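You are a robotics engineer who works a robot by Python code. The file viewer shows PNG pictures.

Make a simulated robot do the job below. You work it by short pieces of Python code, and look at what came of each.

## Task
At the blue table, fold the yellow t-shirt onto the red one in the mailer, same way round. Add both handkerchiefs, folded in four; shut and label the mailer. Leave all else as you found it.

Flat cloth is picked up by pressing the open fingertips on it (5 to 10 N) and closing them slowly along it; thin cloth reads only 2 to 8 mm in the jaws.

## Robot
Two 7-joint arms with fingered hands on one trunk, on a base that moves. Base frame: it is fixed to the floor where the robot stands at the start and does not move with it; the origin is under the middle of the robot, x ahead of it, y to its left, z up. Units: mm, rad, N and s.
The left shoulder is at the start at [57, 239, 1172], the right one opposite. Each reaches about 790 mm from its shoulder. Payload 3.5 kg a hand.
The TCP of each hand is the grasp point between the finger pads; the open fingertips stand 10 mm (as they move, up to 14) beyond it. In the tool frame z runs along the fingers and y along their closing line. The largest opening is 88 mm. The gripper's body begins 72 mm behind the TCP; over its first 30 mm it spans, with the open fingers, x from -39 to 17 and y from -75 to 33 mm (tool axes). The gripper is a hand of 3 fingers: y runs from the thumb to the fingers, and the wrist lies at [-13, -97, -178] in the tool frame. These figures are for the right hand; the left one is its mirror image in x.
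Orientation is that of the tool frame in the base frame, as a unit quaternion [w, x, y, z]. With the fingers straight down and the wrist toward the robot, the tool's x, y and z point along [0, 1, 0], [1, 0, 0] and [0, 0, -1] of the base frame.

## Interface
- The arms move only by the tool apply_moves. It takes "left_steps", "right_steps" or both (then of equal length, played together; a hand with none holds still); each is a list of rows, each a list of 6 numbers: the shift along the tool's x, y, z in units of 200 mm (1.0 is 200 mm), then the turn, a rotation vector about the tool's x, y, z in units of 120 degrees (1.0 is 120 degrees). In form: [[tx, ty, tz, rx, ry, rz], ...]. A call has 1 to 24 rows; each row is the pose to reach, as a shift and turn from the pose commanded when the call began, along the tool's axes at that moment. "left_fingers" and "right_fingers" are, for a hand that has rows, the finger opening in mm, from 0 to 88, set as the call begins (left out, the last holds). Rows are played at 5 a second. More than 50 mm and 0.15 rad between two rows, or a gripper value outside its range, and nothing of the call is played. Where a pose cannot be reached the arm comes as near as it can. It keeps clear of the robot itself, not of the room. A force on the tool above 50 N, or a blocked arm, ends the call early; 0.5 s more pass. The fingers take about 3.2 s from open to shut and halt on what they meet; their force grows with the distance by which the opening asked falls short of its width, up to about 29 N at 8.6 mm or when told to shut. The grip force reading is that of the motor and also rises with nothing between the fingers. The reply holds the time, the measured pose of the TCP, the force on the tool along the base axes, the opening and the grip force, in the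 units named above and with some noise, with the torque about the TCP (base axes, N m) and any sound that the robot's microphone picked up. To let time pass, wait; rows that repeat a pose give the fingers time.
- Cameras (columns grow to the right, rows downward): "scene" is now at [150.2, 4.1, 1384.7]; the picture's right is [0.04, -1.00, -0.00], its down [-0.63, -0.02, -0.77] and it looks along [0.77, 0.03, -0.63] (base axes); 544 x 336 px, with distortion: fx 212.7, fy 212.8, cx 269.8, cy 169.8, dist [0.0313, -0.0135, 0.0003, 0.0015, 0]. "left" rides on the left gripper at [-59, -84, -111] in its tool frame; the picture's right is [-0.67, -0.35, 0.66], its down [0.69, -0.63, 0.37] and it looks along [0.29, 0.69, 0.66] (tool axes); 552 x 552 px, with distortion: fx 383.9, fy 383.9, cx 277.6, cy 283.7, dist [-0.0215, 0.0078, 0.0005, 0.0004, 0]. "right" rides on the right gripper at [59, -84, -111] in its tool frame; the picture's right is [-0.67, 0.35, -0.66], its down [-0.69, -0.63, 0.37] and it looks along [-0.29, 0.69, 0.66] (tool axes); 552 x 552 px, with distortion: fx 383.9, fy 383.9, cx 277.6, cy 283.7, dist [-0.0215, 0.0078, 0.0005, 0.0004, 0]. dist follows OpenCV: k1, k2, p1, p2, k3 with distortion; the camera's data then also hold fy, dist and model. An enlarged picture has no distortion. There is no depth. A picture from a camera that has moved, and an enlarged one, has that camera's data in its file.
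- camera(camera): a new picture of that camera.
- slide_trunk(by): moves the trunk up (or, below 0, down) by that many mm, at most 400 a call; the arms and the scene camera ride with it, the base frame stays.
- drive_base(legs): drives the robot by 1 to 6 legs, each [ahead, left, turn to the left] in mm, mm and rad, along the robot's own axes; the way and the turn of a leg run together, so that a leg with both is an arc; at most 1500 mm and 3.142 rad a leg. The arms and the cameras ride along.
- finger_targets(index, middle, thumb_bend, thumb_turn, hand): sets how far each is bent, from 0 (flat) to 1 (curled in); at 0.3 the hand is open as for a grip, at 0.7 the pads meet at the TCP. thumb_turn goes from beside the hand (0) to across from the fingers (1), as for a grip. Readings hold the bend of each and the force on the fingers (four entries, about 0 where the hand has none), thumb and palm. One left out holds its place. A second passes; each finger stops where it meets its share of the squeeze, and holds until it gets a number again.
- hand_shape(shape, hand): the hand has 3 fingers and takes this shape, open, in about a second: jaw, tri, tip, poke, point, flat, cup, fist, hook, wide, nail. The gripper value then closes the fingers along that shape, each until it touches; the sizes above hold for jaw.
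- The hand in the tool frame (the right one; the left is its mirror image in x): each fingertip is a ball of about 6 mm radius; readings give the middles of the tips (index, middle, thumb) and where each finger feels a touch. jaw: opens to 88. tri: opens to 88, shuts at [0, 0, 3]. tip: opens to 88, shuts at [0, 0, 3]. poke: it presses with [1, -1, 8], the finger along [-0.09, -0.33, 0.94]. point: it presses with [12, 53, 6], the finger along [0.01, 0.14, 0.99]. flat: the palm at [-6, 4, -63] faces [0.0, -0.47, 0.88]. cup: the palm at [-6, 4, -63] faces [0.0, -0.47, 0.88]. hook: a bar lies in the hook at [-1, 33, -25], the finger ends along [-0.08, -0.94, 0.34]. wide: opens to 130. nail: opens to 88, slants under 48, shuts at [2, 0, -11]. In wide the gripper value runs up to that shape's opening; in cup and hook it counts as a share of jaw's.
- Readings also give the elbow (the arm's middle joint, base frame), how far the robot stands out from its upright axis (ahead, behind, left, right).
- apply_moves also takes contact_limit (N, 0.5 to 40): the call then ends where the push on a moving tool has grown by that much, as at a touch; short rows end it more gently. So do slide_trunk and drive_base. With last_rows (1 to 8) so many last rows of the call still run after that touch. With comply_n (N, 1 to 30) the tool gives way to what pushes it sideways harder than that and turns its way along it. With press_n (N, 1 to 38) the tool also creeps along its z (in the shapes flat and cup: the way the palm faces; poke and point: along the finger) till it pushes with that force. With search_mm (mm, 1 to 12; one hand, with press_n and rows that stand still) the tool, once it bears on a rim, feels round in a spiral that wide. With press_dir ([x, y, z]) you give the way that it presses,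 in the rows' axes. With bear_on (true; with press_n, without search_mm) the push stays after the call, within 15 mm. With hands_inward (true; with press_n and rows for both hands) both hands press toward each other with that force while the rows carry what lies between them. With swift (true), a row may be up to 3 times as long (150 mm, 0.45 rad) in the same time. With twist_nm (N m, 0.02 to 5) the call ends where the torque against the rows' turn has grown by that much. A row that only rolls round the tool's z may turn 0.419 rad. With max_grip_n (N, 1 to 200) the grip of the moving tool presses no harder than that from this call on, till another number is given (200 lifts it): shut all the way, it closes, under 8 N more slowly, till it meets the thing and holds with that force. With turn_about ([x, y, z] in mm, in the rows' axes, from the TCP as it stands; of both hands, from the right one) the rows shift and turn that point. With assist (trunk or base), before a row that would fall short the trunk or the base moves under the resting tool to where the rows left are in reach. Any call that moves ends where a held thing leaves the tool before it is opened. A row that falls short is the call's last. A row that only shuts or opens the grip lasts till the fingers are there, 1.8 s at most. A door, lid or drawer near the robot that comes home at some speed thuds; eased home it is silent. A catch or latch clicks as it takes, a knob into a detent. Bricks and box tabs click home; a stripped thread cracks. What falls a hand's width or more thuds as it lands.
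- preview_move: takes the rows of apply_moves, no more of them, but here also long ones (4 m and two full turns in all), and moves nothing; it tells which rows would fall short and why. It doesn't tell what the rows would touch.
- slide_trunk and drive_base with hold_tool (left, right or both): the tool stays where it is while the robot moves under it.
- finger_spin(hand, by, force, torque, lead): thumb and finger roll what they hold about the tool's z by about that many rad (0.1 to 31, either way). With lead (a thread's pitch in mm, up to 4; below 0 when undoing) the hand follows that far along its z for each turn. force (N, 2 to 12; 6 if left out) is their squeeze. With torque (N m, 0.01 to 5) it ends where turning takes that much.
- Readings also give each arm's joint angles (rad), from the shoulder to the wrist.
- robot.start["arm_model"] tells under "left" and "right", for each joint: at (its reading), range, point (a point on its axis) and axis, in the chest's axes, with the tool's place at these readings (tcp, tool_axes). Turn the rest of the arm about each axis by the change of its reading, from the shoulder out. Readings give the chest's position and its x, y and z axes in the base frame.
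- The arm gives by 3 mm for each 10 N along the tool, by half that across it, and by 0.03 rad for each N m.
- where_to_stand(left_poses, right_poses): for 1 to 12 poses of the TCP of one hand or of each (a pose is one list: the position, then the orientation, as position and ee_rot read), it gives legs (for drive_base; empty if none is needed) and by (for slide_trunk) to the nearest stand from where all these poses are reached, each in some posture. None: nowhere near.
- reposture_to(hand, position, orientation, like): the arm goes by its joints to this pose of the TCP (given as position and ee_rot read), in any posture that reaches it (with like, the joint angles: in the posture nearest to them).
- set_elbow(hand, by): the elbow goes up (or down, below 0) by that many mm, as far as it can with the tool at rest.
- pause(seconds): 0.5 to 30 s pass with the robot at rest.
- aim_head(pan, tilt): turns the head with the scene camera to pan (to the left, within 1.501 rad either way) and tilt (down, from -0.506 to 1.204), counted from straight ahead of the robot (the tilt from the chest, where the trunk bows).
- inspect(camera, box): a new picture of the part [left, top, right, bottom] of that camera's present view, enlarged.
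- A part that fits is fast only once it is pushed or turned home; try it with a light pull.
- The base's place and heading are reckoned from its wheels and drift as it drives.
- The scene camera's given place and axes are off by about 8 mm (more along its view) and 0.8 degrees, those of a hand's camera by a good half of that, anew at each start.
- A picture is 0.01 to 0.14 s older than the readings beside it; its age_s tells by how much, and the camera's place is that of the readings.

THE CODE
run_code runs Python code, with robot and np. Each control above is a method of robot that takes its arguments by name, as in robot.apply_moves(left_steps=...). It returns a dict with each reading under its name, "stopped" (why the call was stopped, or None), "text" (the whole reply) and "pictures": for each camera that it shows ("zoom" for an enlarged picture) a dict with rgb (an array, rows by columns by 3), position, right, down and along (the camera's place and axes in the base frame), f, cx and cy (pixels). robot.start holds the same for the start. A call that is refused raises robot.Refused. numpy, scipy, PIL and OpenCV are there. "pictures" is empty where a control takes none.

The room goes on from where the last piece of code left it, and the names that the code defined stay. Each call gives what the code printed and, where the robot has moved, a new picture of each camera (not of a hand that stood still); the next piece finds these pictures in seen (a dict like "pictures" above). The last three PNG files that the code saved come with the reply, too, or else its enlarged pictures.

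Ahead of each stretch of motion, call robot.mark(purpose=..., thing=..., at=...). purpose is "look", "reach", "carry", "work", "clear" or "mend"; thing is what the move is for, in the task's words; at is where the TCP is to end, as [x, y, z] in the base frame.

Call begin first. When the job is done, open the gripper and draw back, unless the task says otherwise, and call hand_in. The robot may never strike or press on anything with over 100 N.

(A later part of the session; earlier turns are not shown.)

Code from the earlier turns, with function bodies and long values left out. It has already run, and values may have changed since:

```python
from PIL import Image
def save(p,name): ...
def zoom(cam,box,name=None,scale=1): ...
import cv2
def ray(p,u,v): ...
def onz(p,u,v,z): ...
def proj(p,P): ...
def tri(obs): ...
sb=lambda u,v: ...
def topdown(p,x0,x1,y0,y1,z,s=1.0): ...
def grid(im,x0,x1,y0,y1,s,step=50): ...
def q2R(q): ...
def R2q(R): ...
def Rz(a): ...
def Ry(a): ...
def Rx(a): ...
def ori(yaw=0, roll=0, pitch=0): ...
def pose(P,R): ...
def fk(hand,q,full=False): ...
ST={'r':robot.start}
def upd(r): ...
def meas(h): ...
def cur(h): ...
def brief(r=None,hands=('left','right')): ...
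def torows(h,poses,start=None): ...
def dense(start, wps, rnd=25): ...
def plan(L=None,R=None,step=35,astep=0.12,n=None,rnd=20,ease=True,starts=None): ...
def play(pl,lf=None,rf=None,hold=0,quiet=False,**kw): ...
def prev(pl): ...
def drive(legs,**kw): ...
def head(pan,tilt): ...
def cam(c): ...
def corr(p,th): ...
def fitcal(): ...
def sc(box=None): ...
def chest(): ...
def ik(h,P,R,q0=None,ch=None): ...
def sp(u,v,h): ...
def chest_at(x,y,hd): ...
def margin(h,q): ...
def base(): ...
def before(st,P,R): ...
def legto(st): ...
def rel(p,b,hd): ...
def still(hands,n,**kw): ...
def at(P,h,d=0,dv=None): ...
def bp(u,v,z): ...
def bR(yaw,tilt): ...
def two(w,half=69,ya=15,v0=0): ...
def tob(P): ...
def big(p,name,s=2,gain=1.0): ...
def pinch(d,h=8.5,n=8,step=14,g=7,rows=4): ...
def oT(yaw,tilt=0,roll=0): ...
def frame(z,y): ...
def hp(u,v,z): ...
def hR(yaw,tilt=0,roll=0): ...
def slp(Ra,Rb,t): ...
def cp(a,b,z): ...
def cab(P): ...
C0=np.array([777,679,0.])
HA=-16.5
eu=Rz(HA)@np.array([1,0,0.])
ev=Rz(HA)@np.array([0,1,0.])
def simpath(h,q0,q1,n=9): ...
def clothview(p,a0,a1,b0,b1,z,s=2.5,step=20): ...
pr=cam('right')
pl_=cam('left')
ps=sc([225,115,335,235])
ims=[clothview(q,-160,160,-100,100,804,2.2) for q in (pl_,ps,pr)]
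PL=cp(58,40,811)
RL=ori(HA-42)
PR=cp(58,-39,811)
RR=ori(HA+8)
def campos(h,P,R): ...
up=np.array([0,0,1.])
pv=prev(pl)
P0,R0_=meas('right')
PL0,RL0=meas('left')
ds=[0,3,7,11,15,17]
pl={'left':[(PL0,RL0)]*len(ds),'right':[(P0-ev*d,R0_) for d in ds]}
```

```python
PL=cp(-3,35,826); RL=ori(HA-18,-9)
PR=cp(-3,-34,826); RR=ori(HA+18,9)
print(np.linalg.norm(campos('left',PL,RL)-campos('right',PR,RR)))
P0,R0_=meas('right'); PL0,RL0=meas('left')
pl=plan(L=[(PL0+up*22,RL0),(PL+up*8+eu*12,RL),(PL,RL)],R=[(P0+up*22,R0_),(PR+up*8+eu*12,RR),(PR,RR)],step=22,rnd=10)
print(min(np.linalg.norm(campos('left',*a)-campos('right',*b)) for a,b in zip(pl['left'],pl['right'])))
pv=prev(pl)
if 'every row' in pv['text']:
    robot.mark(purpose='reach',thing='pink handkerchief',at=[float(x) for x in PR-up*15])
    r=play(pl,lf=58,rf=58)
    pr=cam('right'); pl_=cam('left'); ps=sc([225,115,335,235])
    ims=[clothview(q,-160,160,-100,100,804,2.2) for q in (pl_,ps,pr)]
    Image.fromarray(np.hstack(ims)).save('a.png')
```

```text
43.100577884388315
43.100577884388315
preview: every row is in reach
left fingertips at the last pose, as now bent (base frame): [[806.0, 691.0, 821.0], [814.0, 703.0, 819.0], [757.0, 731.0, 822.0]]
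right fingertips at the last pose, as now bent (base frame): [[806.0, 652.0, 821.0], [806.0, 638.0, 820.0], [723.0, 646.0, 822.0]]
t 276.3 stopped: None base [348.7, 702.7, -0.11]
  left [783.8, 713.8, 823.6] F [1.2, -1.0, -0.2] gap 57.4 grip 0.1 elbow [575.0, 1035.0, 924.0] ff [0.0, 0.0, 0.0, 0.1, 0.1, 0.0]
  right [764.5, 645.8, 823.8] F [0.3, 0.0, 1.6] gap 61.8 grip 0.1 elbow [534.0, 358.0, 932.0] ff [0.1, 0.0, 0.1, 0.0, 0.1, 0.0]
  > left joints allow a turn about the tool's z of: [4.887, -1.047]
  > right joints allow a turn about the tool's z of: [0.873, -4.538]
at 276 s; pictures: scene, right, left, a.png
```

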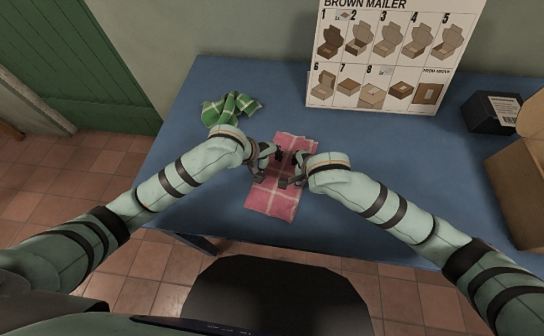

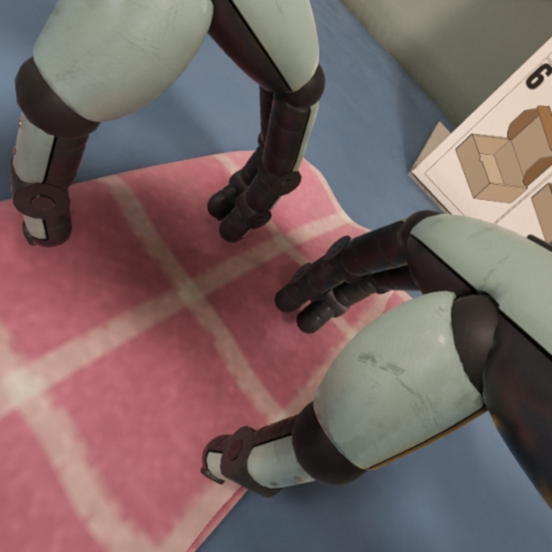

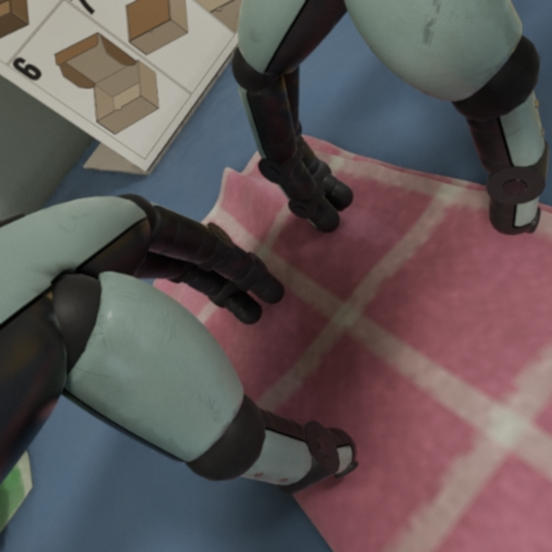

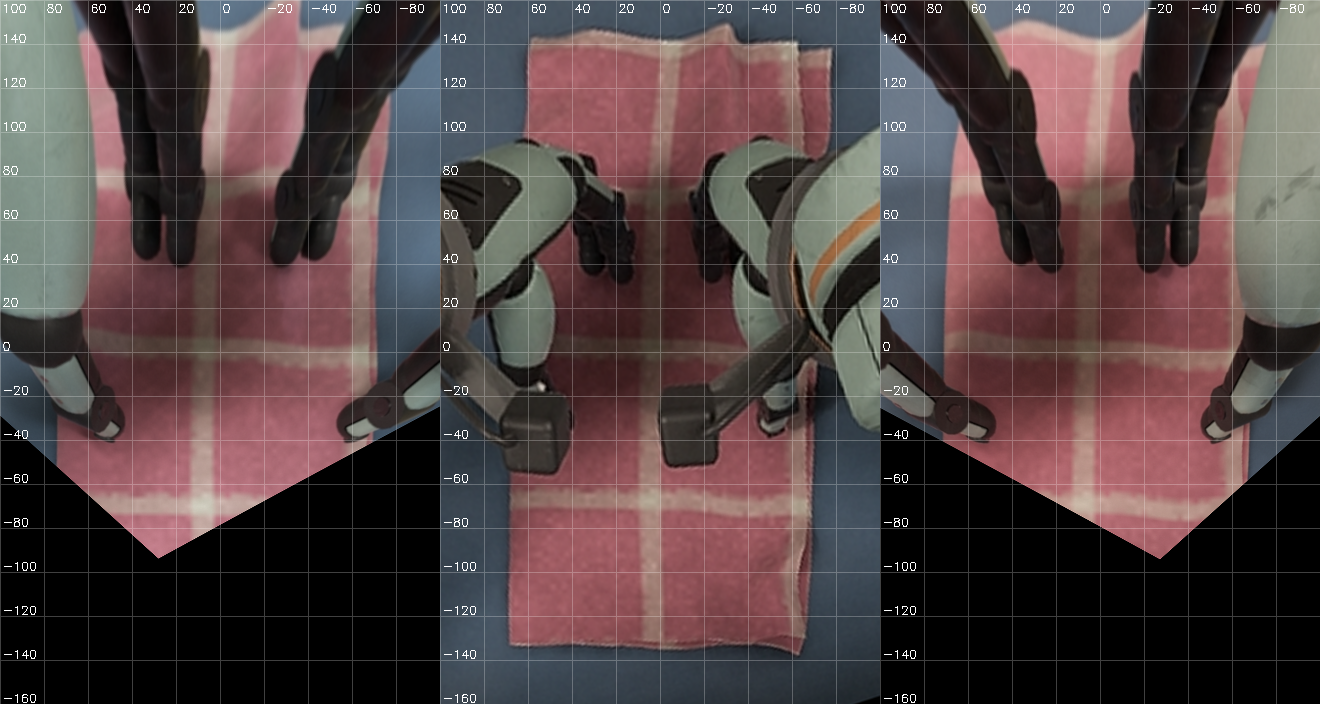

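```python
PL=cp(-2,39,811); RL=ori(HA-22,-6)
PR=cp(-5,-30,811); RR=ori(HA+19,8)
print(np.linalg.norm(campos('left',PL,RL)-campos('right',PR,RR)))
robot.mark(purpose='reach',thing='pink handkerchief',at=[float(x) for x in PR])
r=pinch({'left':(PL,RL),'right':(PR,RR)},h=8.8,n=9,g=10,rows=6)
```

```text
43.5698061030558
left [786.3, 716.9, 810.9] [0.9, -2.0, 8.6] [[-5.4, 34.2, 3.1], [9.1, 34.9, 3.0], [-0.5, -36.2, 2.6]]
right [763.4, 649.4, 812.0] [1.6, -1.1, 9.0] [[5.4, 34.6, 3.3], [-8.7, 34.5, 3.3], [-0.2, -36.1, 3.3]]
t 284.0 stopped: None base [348.7, 702.7, -0.11]
  left [786.4, 716.5, 810.7] F [1.4, -3.7, 9.3] gap 8.8 grip 9.9 elbow [578.0, 1038.0, 927.0] ff [0.0, 0.0, 0.0, 0.0, 0.0, 0.0]
  right [763.3, 650.1, 812.5] F [0.4, 1.6, 9.4] gap 57.2 grip 0.1 elbow [533.0, 362.0, 930.0] ff [0.0, 0.0, 0.0, 0.0, 0.1, 0.0]
  > left joints allow a turn about the tool's z of: [4.363, -0.698]
  > right joints allow a turn about the tool's z of: [0.698, -4.363]
left [[-5.1, 6.3, 4.4], [8.7, 22.1, 2.2], [1.4, -2.7, 1.6]] [0.68, 0.56, 0.72, 1.0]
right [[5.4, 34.6, 3.3], [-8.8, 35.0, 4.3], [-0.3, -35.5, 1.7]] [0.44, 0.44, 0.45, 0.99]
at 284 s; pictures: scene, right, left
```

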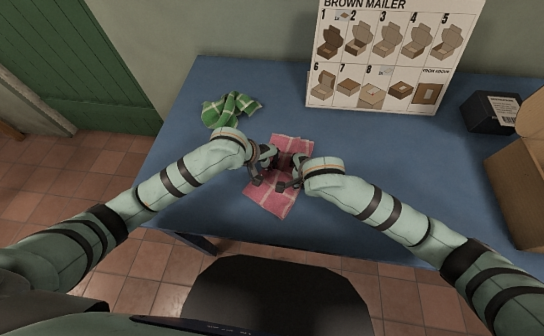

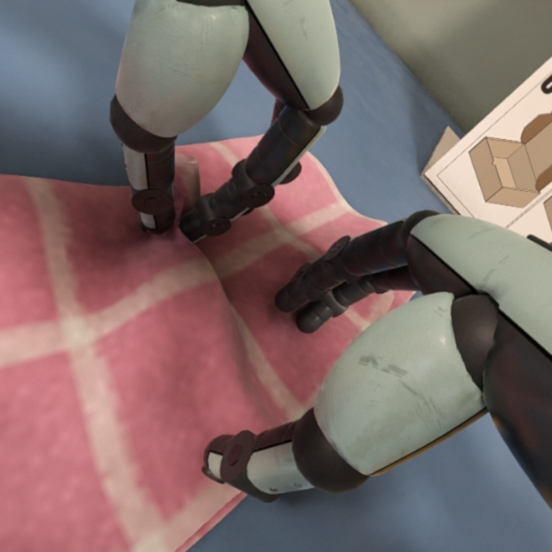

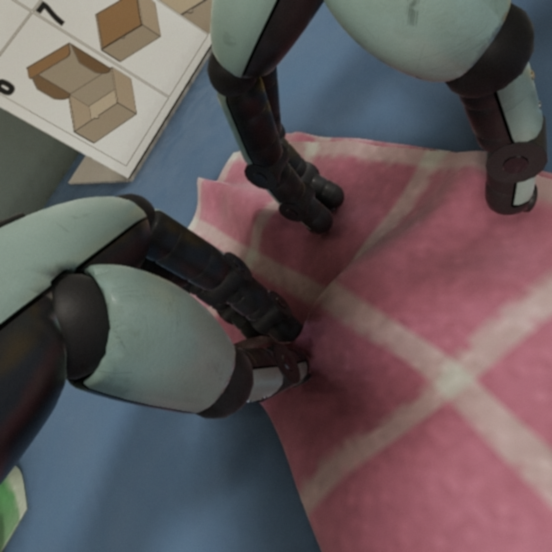

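```python
robot.mark(purpose='reach',thing='pink handkerchief',at=[float(x) for x in PR])
r=still(('left','right'),4,press_n=7.5,max_grip_n=17,left_fingers=0,right_fingers=0)
for k in ('left','right'): print(k,r[k+'_fingertips'],r[k+'_bend'])
```

```text
t 285.3 stopped: None base [348.7, 702.7, -0.11]
  left [786.0, 717.0, 810.1] F [1.9, -2.1, 5.8] gap 5.5 grip 17.4 elbow [578.0, 1038.0, 927.0] ff [0.1, 0.1, 0.0, 0.0, 0.0, 0.1]
  right [763.3, 650.7, 812.3] F [0.2, 2.4, 9.1] gap 57.4 grip 0.1 elbow [533.0, 362.0, 930.0] ff [0.0, 0.1, 0.0, 0.0, 0.0, 0.0]
  > left joints allow a turn about the tool's z of: [4.363, -0.698]
  > right joints allow a turn about the tool's z of: [0.698, -4.363]
left [[-3.7, 4.3, 2.3], [10.2, 19.8, 1.5], [7.4, 4.3, -1.4]] [0.7, 0.6, 0.71, 1.0]
right [[5.4, 34.6, 3.3], [-9.0, 34.9, 2.9], [-0.3, -35.5, 1.7]] [0.44, 0.44, 0.45, 0.99]
at 285 s; pictures: scene, left
```

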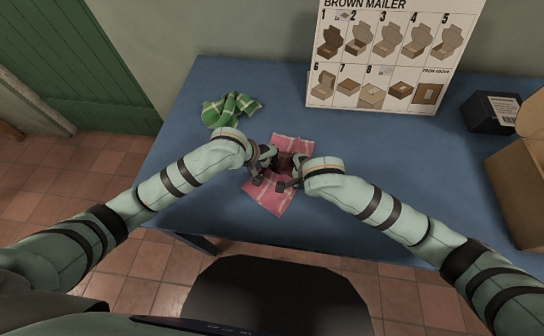

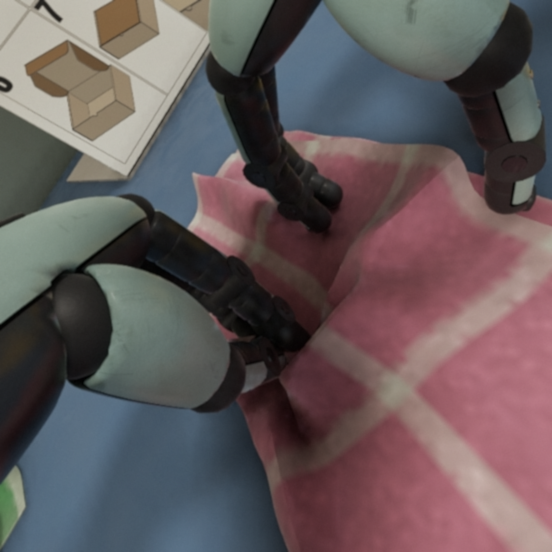

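```python
print(ST['r']['text'])
big(cam('right'),'a.png',1.6,1.3)
big(sc([240,120,330,225]),'b.png',1.4,1.3)
```

```text
t: 285.3
left_position: [786.0, 717.0, 810.1]
left_ee_rot: [0.021, 0.899, 0.435, -0.048]
left_ft_force: [1.9, -2.1, 5.8]
left_mean force: [0.5, -2.73, 7.1]
left_wrist_torque: [-0.02, 0.05, 0.04]
left_finger_gap: 5.5
left_gripper_force: 17.4
left_shape: jaw
left_bend: [0.7, 0.6, 0.71, 1.0]
left_finger forces: [0.1, 0.1, 0.0, 0.0, 0.0, 0.1]
left_fingertips: [[-3.7, 4.3, 2.3], [10.2, 19.8, 1.5], [7.4, 4.3, -1.4]]
left_joint angles: [0.501, 0.506, -0.675, 1.955, 0.92, -1.463, 0.857]
left_elbow: [578.0, 1038.0, 927.0]
right_position: [763.3, 650.7, 812.3]
right_ee_rot: [-0.05, 0.69, 0.72, 0.049]
right_ft_force: [0.2, 2.4, 9.1]
right_mean force: [0.24, 2.1, 8.05]
right_wrist_torque: [-0.02, -0.28, 0.1]
right_finger_gap: 57.4
right_gripper_force: 0.1
right_shape: jaw
right_bend: [0.44, 0.44, 0.45, 0.99]
right_finger forces: [0.0, 0.1, 0.0, 0.0, 0.0, 0.0]
right_fingertips: [[5.4, 34.6, 3.3], [-9.0, 34.9, 2.9], [-0.3, -35.5, 1.7]]
right_joint angles: [0.62, 0.419, -0.93, 1.974, 0.688, -1.716, 1.63]
right_elbow: [533.0, 362.0, 930.0]
left joints allow a turn about the tool's z of: [4.363, -0.698]
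right joints allow a turn about the tool's z of: [0.698, -4.363]
trunk travel left (down, up): [-249.0, 206.0]
robot x, y, heading: [348.7, 702.7, -0.11]
stands out: [490.0, 260.0, 430.0, 390.0]
chest position: [355.1, 704.3, 1172.6]
chest axes: [[0.9876, -0.1085, -0.1136], [0.1092, 0.994, 0.0], [0.1129, -0.0124, 0.9935]]
head pan, tilt: [0.15, 0.948]
at 286 s; pictures: a.png, b.png
```

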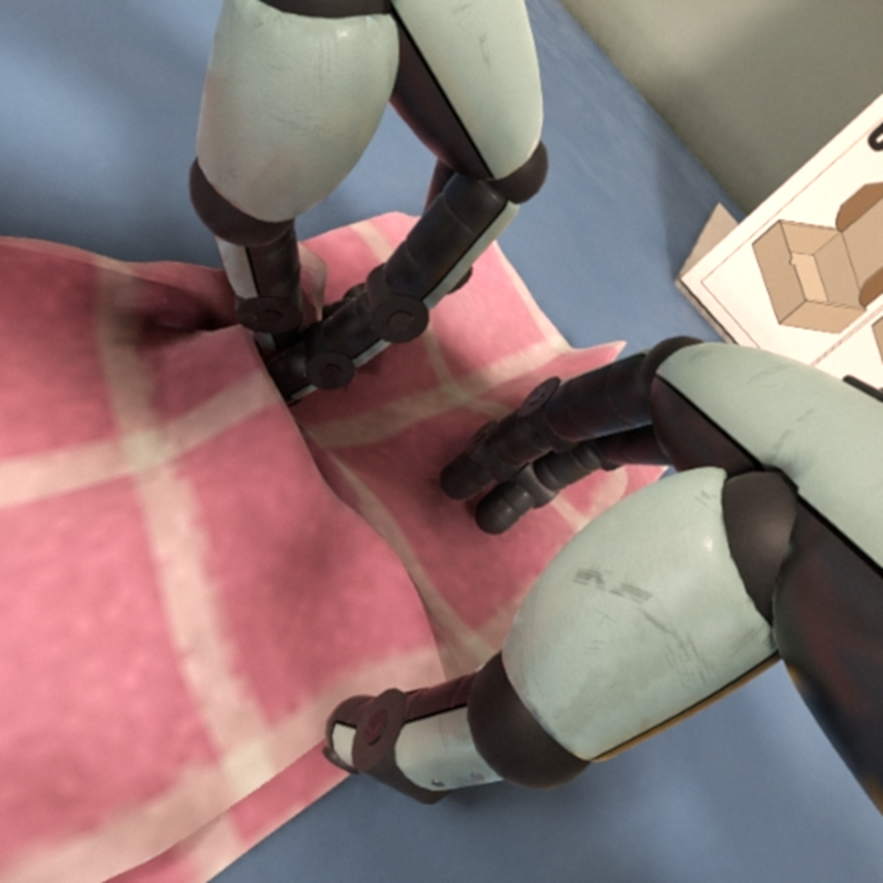

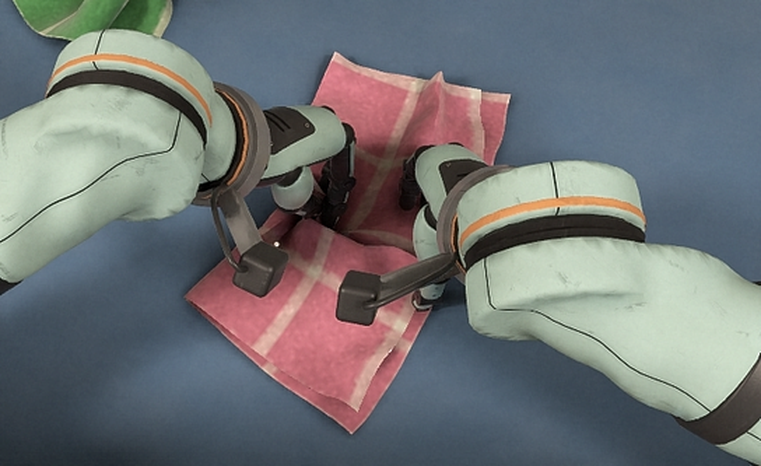

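```python
big(zoom('left',[330,90,552,330]),'a.png',1.5,1.4)
big(zoom('right',[60,120,340,520]),'b.png',1.5,1.3)
pr=cam('right'); pl_=cam('left'); ps=sc([225,115,335,235])
ims=[clothview(q,-160,160,-100,100,804,2.2) for q in (pl_,ps,pr)]
Image.fromarray(np.hstack(ims)).save('c.png')
```

```text
at 286 s; pictures: a.png, b.png, c.png
```

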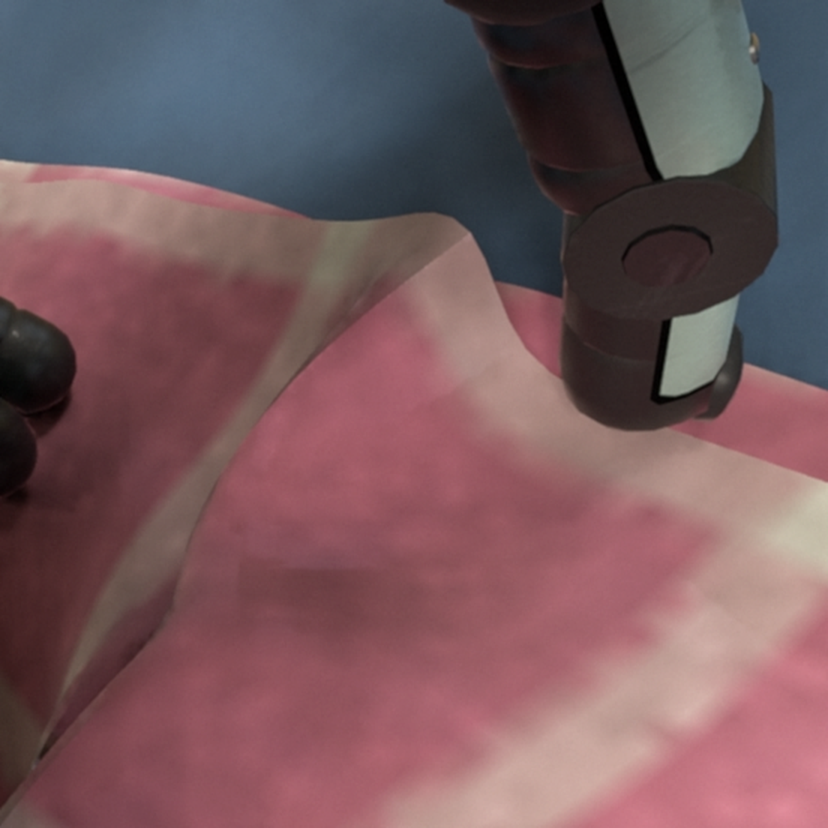

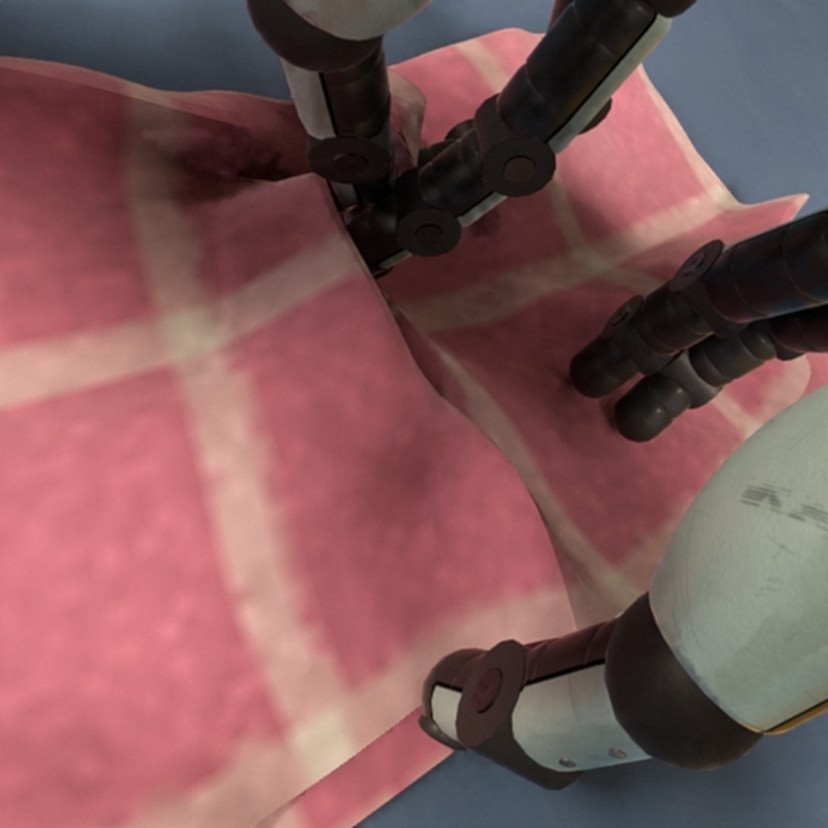

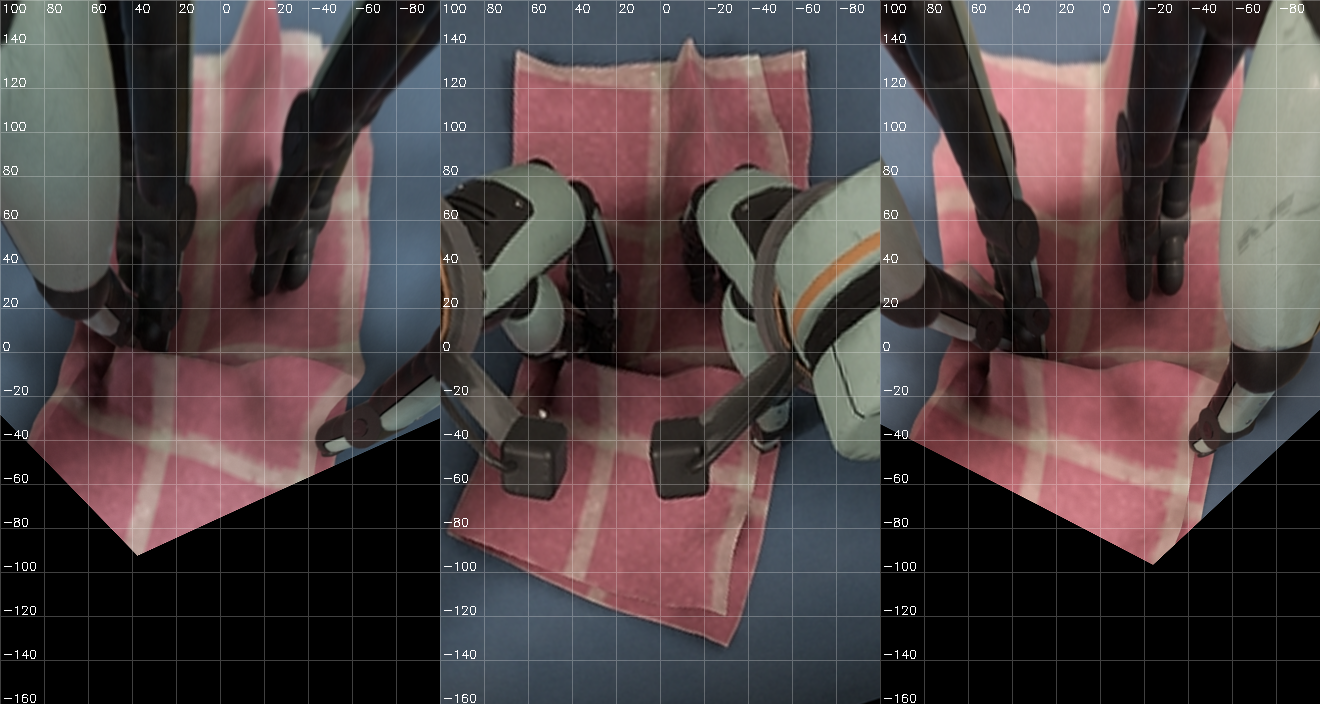

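```python
P0,R0_=meas('right'); PL0,RL0=meas('left')
piv=np.array([0,35,9.])
def pitched(P,R,deg,piv):
    R2=R@Rx(deg); return P+R@piv-R2@piv,R2
rows=[pitched(P0,R0_,d,piv) for d in (2.5,5,5,5)]
robot.mark(purpose='mend',thing='pink handkerchief',at=[float(x) for x in PL0])
r=play({'left':[(PL0,RL0)]*4,'right':rows},lf=66,rf=57,press_n=5.5,max_grip_n=25)
for k in ('left','right'): print(k,r[k+'_fingertips'],r[k+'_bend'])
def views(name='c.png',a0=-160,a1=160,b0=-100,b1=100,z=804):
    pr=cam('right'); pl_=cam('left'); ps=sc([215,105,345,245])
    ims=[clothview(q,a0,a1,b0,b1,z,2.2) for q in (pl_,ps,pr)]
    Image.fromarray(np.hstack(ims)).save(name)
views()
```

```text
t 287.2 stopped: None base [348.7, 702.7, -0.11]
  left [786.9, 717.3, 810.6] F [2.1, -1.9, 8.0] gap 66.7 grip 10.3 elbow [577.0, 1039.0, 927.0] ff [0.0, 0.1, 0.1, 0.1, 0.1, 0.0]
  right [764.7, 650.0, 815.0] F [0.0, 1.7, 6.8] gap 58.5 grip 0.0 elbow [543.0, 367.0, 935.0] ff [0.0, 0.0, 0.0, 0.1, 0.1, 0.1]
  > left joints allow a turn about the tool's z of: [4.014, -0.698]
  > right joints allow a turn about the tool's z of: [0.698, -4.538]
left [[-4.6, 34.6, 4.2], [8.8, 40.3, 1.8], [-0.8, -38.6, 2.3]] [0.43, 0.38, 0.37, 0.99]
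right [[5.2, 34.2, 4.2], [-9.7, 34.4, 3.6], [0.0, -36.6, 3.0]] [0.44, 0.44, 0.43, 0.99]
at 287 s; pictures: scene, right, left, c.png
```

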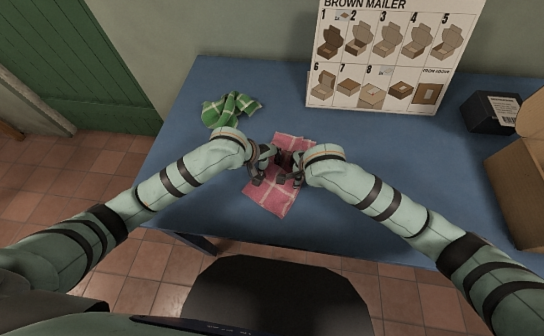

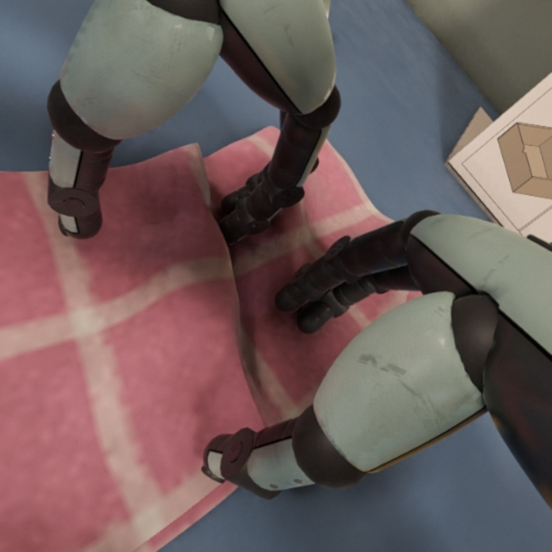

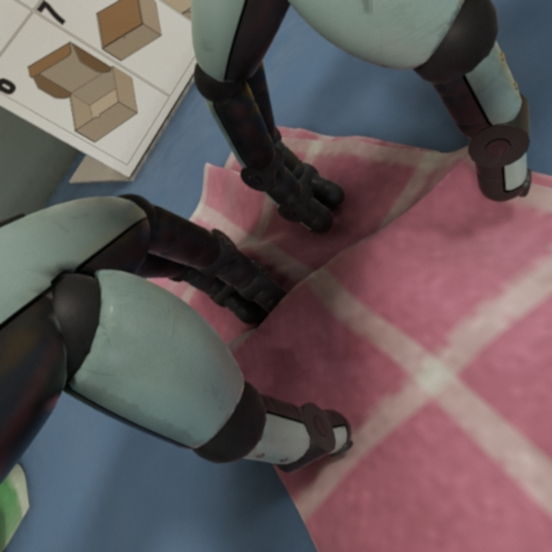

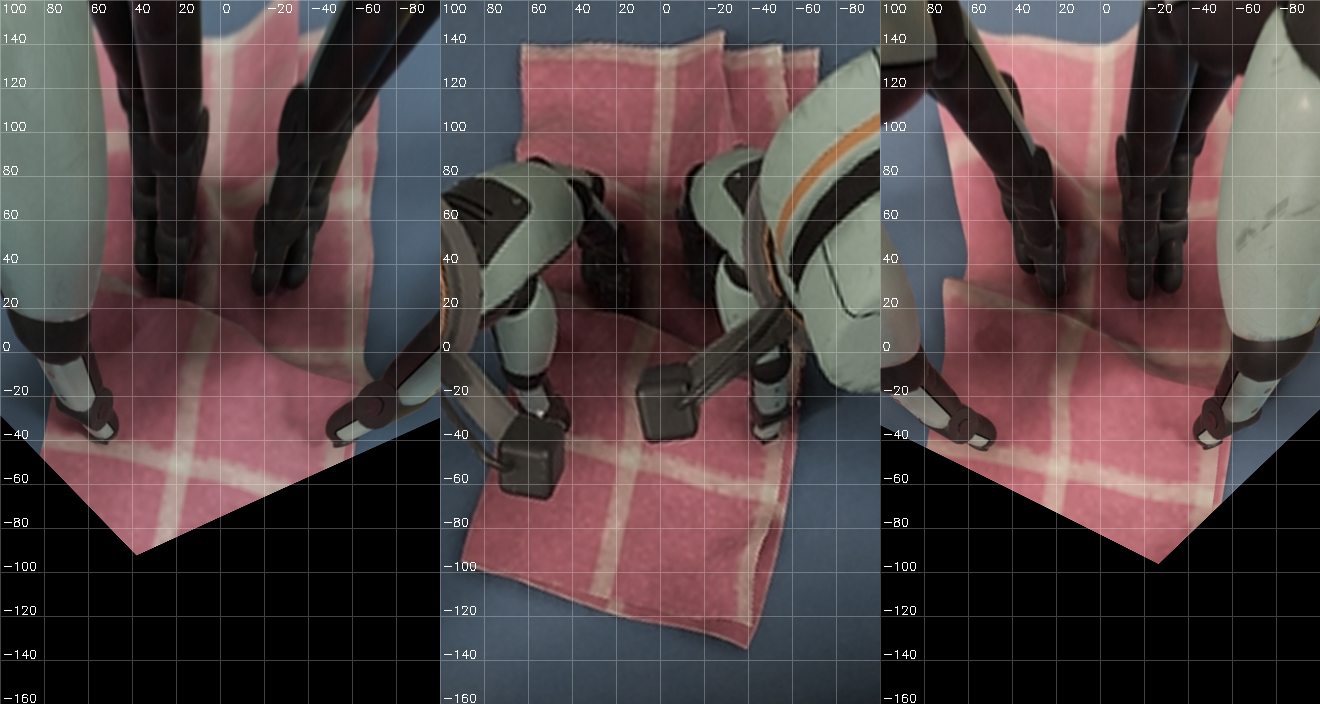

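```python
P0,R0_=meas('right'); PL0,RL0=meas('left')
PLw=cp(8,66,840); RLw=ori(HA-12,-22)
PR=cp(2,-24,811); RR=ori(HA+2,0,-1.0)
pl=plan(L=[(PL0+up*22,RL0),(PLw,RLw),(PLw,RLw)],R=[(P0+up*12,R0_),(PR+up*14,RR),(PR+up*5,RR)],step=20,rnd=6)
print(min(np.linalg.norm(campos('left',*a)-campos('right',*b)) for a,b in zip(pl['left'],pl['right'])),np.linalg.norm(campos('left',PLw,RLw)-campos('right',PR,RR)))
pv=prev(pl)
if 'every row' in pv['text']:
    robot.mark(purpose='reach',thing='pink handkerchief',at=[float(x) for x in PR])
    r=play(pl,lf=40,rf=48,max_grip_n=20)
    F0=np.array(r['right_ft_force']); T0=np.array(r['right_wrist_torque'])
    r=play(plan(R=[(PR,RR)],n=1),quiet=True)
    r=still(('right',),3,press_n=8)
    print(F0,T0,r['right_ft_force'],r['right_wrist_torque'],r['right_fingertips'])
    views()
```

```text
41.78473840715006 59.640553415820875
preview: every row is in reach
left fingertips at the last pose, as now bent (base frame): [[822.0, 722.0, 835.0], [829.0, 734.0, 831.0], [778.0, 752.0, 835.0]]
right fingertips at the last pose, as now bent (base frame): [[806.0, 651.0, 811.0], [803.0, 637.0, 812.0], [737.0, 664.0, 811.0]]
t 290.0 stopped: None base [348.7, 702.7, -0.11]
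  left [803.0, 740.0, 836.4] F [-0.4, -1.2, -1.2] gap 40.5 grip 0.0 elbow [568.0, 1061.0, 932.0] ff [0.0, 0.1, 0.0, 0.0, 0.0, 0.1]
  right [772.1, 655.0, 814.2] F [1.2, 0.7, 3.2] gap 47.7 grip 0.0 elbow [536.0, 426.0, 915.0] ff [0.1, 0.0, 0.0, 0.0, 0.0, 0.0]
  > left joints allow a turn about the tool's z of: [4.712, -1.396]
  > right joints allow a turn about the tool's z of: [0.524, -4.538]
t 291.4 stopped: None base [348.7, 702.7, -0.11]
  right [772.3, 655.3, 811.2] F [0.2, 1.7, 7.9] gap 47.7 grip 0.1 elbow [539.0, 423.0, 918.0] ff [0.1, 0.1, 0.0, 0.0, 0.0, 0.0]
  > right joints allow a turn about the tool's z of: [0.524, -4.363]
[1.2 0.7 3.2] [0.17 0.22 0.12] [0.2, 1.7, 7.9] [-0.02, 0.04, 0.07] [[4.6, 30.3, 4.2], [-9.4, 29.7, 3.2], [-0.5, -31.5, 2.9]]
at 291 s; pictures: scene, right, left, c.png
```

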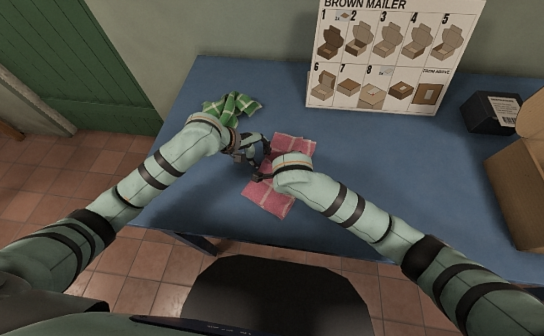

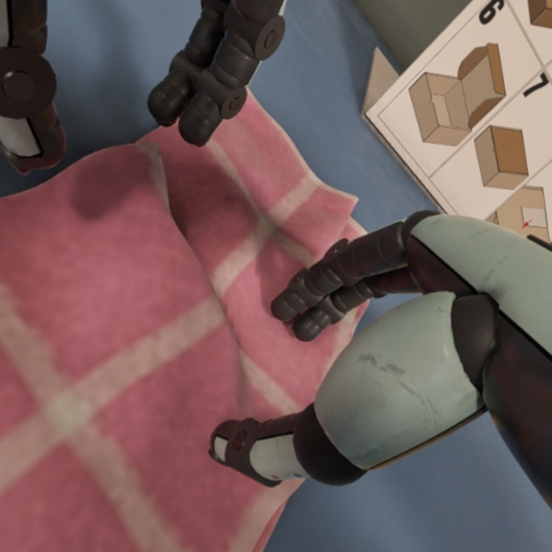

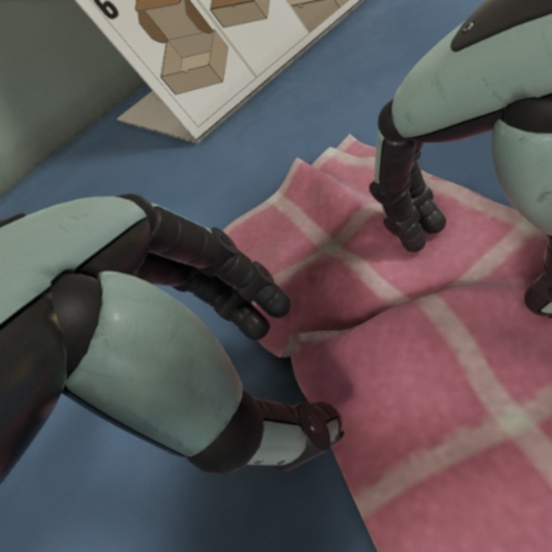

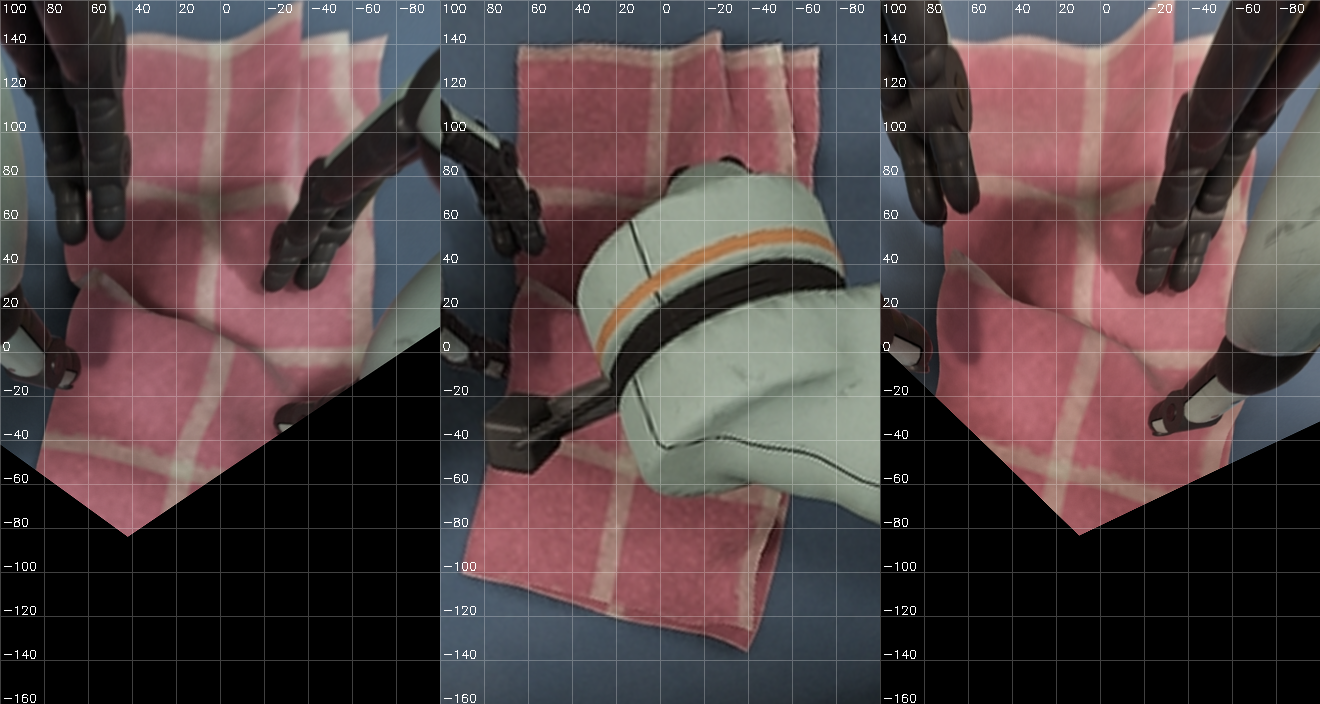

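```python
robot.mark(purpose='reach',thing='pink handkerchief',at=[float(x) for x in PR])
r=still(('right',),1,press_n=8,max_grip_n=20,right_fingers=24)
print(r['right_fingertips'],r['right_bend'],r['right_wrist_torque'])
if r['right_finger_gap']<36:
    r=still(('right',),3,press_n=8,max_grip_n=11,right_fingers=0)
    print(r['right_fingertips'],r['right_bend'],r['right_wrist_torque'])
views()
```

```text
t 292.5 stopped: None base [348.7, 702.7, -0.11]
  right [772.2, 655.1, 810.0] F [1.2, 1.2, 4.2] gap 19.1 grip 8.1 elbow [539.0, 422.0, 918.0] ff [0.1, 0.0, 0.0, 0.0, 0.0, 0.0]
  > right joints allow a turn about the tool's z of: [0.524, -4.363]
[[4.3, 10.2, 0.9], [-9.1, 12.5, 0.9], [1.8, -2.6, -2.0]] [0.69, 0.66, 0.65, 1.0] [0.01, -0.08, -0.1]
t 293.6 stopped: None base [348.7, 702.7, -0.11]
  right [772.7, 655.6, 810.4] F [0.6, -0.2, 8.9] gap 11.7 grip 11.1 elbow [539.0, 422.0, 918.0] ff [0.1, 0.0, 0.0, 0.0, 0.0, 0.1]
  > right joints allow a turn about the tool's z of: [0.524, -4.363]
[[5.1, 7.8, 1.5], [-9.1, 9.7, 2.8], [1.1, -4.5, 0.2]] [0.7, 0.67, 0.65, 1.0] [0.03, 0.02, -0.13]
at 294 s; pictures: scene, right, c.png
```

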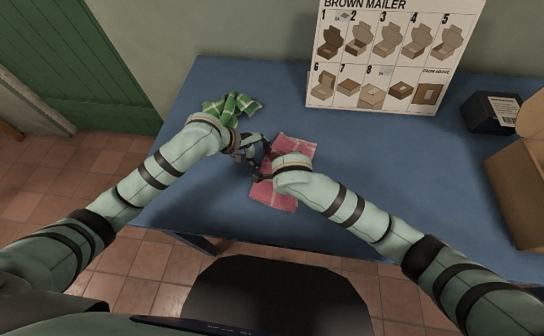

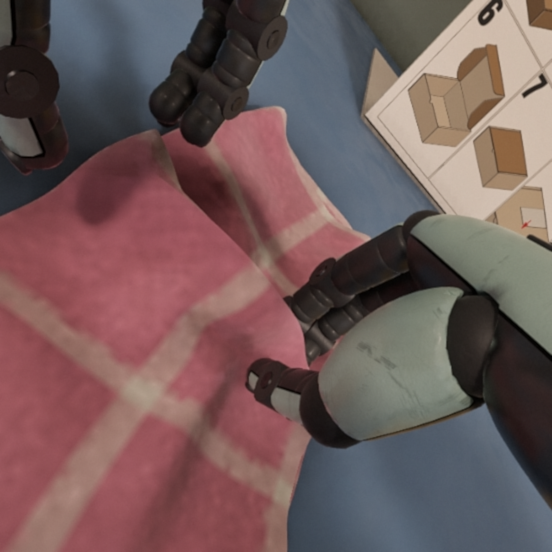

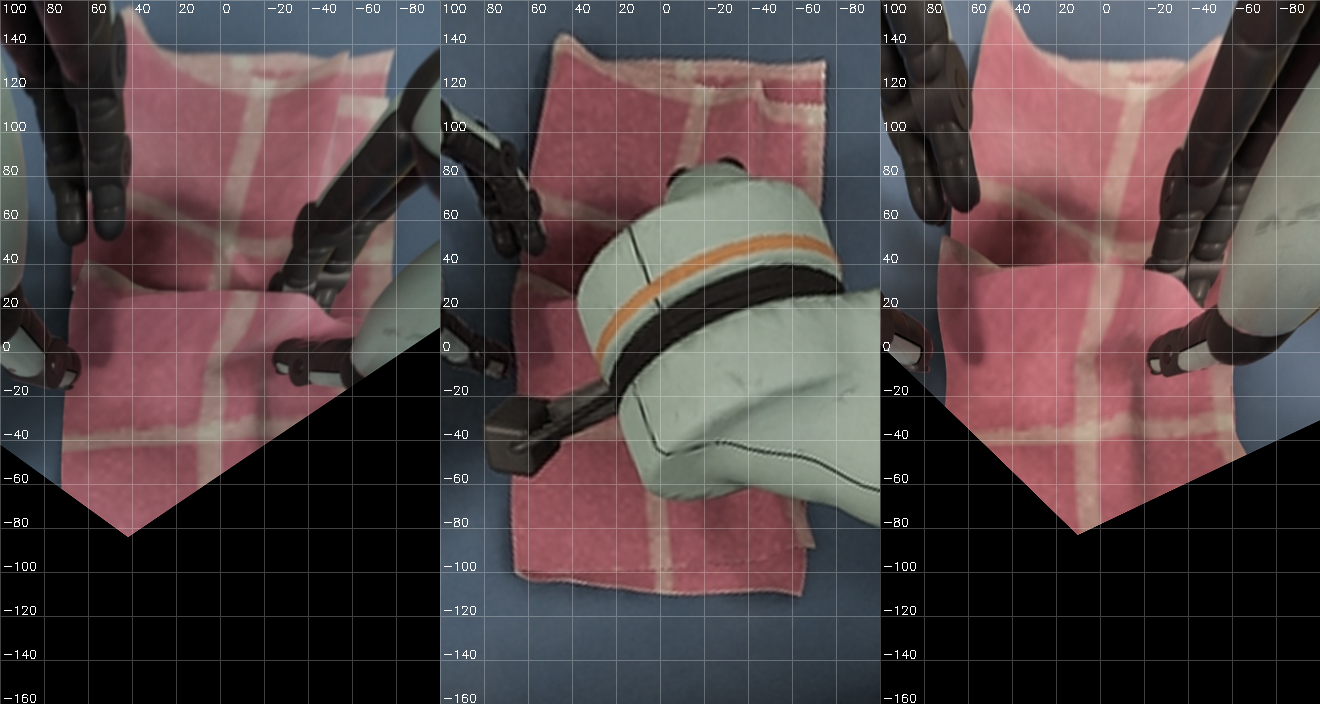

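```python
zl=zoom('left',[240,200,540,480]); big(zl,'a.png',1.5,1.3)
zr=zoom('right',[40,70,360,400]); big(zr,'b.png',1.5,1.2)
print(zl['rgb'].shape,zr['rgb'].shape)
```

```text
(552, 552, 3) (552, 552, 3)
at 294 s; pictures: a.png, b.png
```

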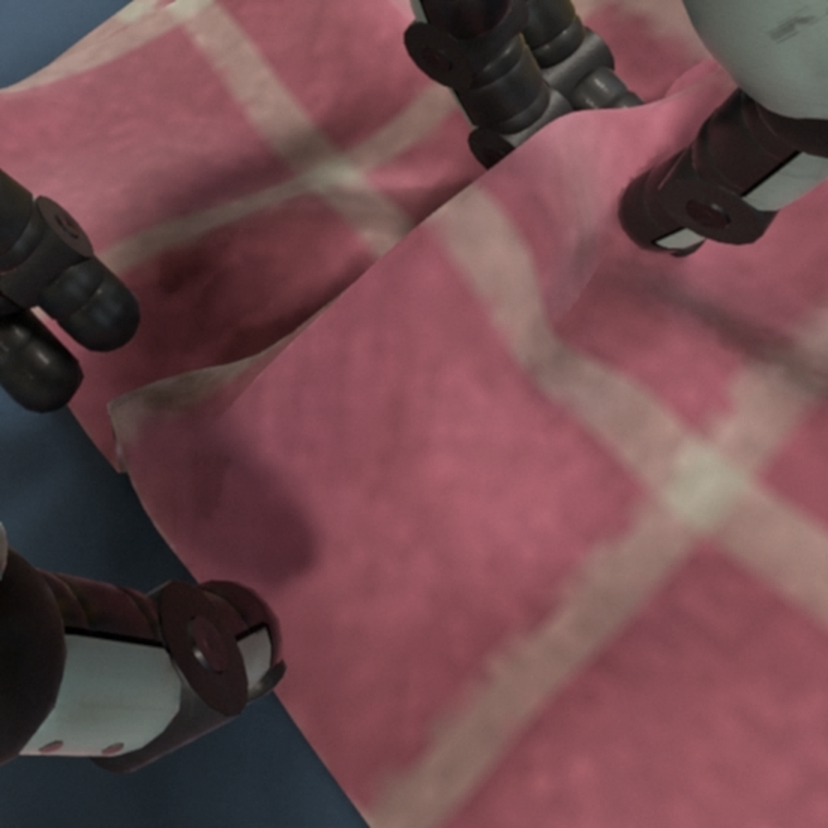

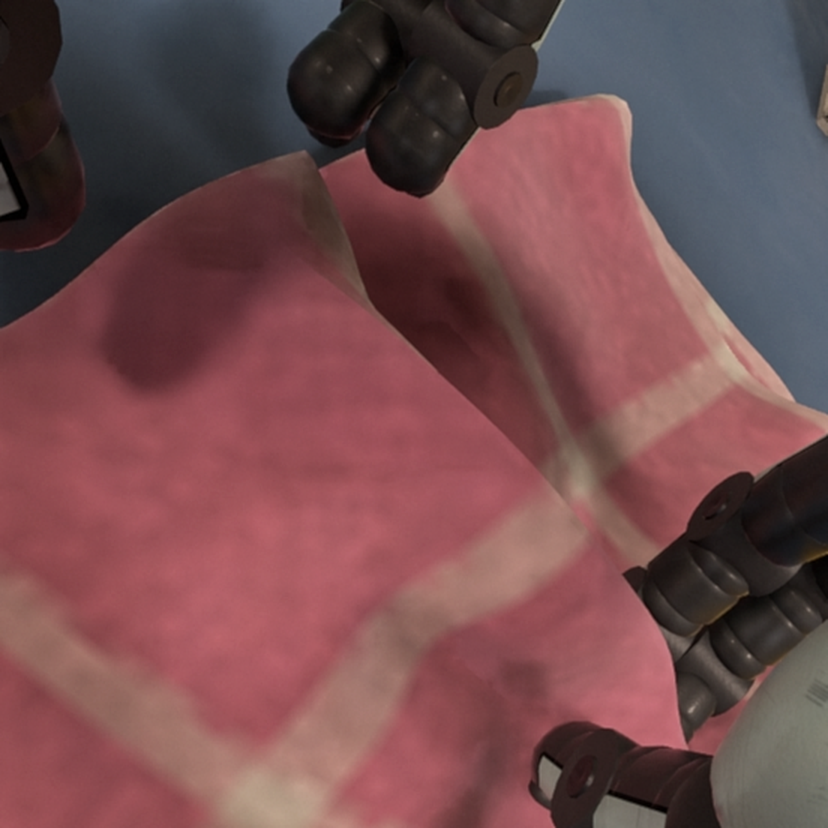

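```python
def T2(a,b,s=1.5):
    o=tri([(zl,a[0]/s,a[1]/s),(zr,b[0]/s,b[1]/s)])
    P=o[0] if isinstance(o,tuple) else o
    print(cab(P),round(P[2],1),o[1:] if isinstance(o,tuple) else '')
T2((112,402),(308,153))
T2((265,352),(372,305))
T2((455,200),(568,505))
T2((710,480),(275,805))
T2((330,178),(575,478))
T2((530,352),(410,620))
```

```text
(21.6, 62.2) 830.6 ([0.3, 0.3],)
(7.7, 41.3) 833.9 ([1.1, 1.1],)
(4.1, 6.4) 838.0 ([1.0, 1.0],)
(-39.7, 8.1) 814.0 ([0.7, 0.7],)
(53.9, -3.8) 798.1 ([0.5, 0.5],)
(-10.7, 9.3) 816.4 ([0.6, 0.6],)
at 294 s; pictures: none, as the robot has not moved
```

```python
P0,R0_=meas('right'); PL0,RL0=meas('left')
PR=cp(3,-24,817); RR=ori(HA+8,20)
PL=cp(7,39,815.5); RL=ori(HA-8,-20)
pl=plan(L=[(PL+up*26+ev*8,RL),(PL,RL)],R=[(PR,RR),(PR,RR)],step=14,rnd=6,astep=0.10)
print([round(np.linalg.norm(campos('left',*a)-campos('right',*b))) for a,b in zip(pl['left'],pl['right'])])
pv=prev(pl)
if 'every row' in pv['text']:
    robot.mark(purpose='reach',thing='pink handkerchief',at=[float(x) for x in PL])
    r=play(pl)
    r=still(('left',),3,max_grip_n=11,left_fingers=0)
    print(r['left_fingertips'],r['left_bend'],r['right_fingertips'])
    views()
```

```text
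[59, 58, 60, 64, 59, 54, 52]
preview: every row is in reach
left fingertips at the last pose, as now bent (base frame): [[815.0, 698.0, 810.0], [820.0, 710.0, 805.0], [769.0, 725.0, 810.0]]
right fingertips at the last pose, as now bent (base frame): [[781.0, 658.0, 815.0], [781.0, 645.0, 810.0], [768.0, 656.0, 815.0]]
t 295.5 stopped: None base [348.7, 702.7, -0.11]
  left [794.0, 714.8, 813.3] F [0.6, 0.8, 4.8] gap 40.5 grip 0.0 elbow [557.0, 1037.0, 915.0] ff [0.1, 0.4, 0.1, 0.0, 0.0, 0.0]
  right [771.9, 654.3, 815.0] F [0.5, 1.3, 2.0] gap 9.0 grip 10.7 elbow [524.0, 351.0, 930.0] ff [0.1, 0.0, 0.0, 0.0, 0.0, 0.1]
  > left joints allow a turn about the tool's z of: [4.712, -1.047]
  > right joints allow a turn about the tool's z of: [0.873, -4.363]
   left_touch [None, [12.5, 24.6, 9.6], None]
t 298.6 stopped: None base [348.7, 702.7, -0.11]
  left [793.5, 714.3, 813.9] F [-0.5, -0.5, 6.2] gap 0.0 grip 10.6 elbow [558.0, 1037.0, 915.0] ff [0.1, 0.0, 0.0, 0.0, 0.1, 0.0]
  > left joints allow a turn about the tool's z of: [4.712, -1.047]
[[-3.4, 3.0, 2.7], [10.5, 1.0, 2.5], [0.3, -10.5, 3.0]] [0.7, 0.71, 0.7, 1.0] [[4.8, 7.9, 1.4], [-9.5, 7.6, 2.1], [0.8, -5.3, 1.0]]
at 299 s; pictures: scene, right, left, c.png
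```

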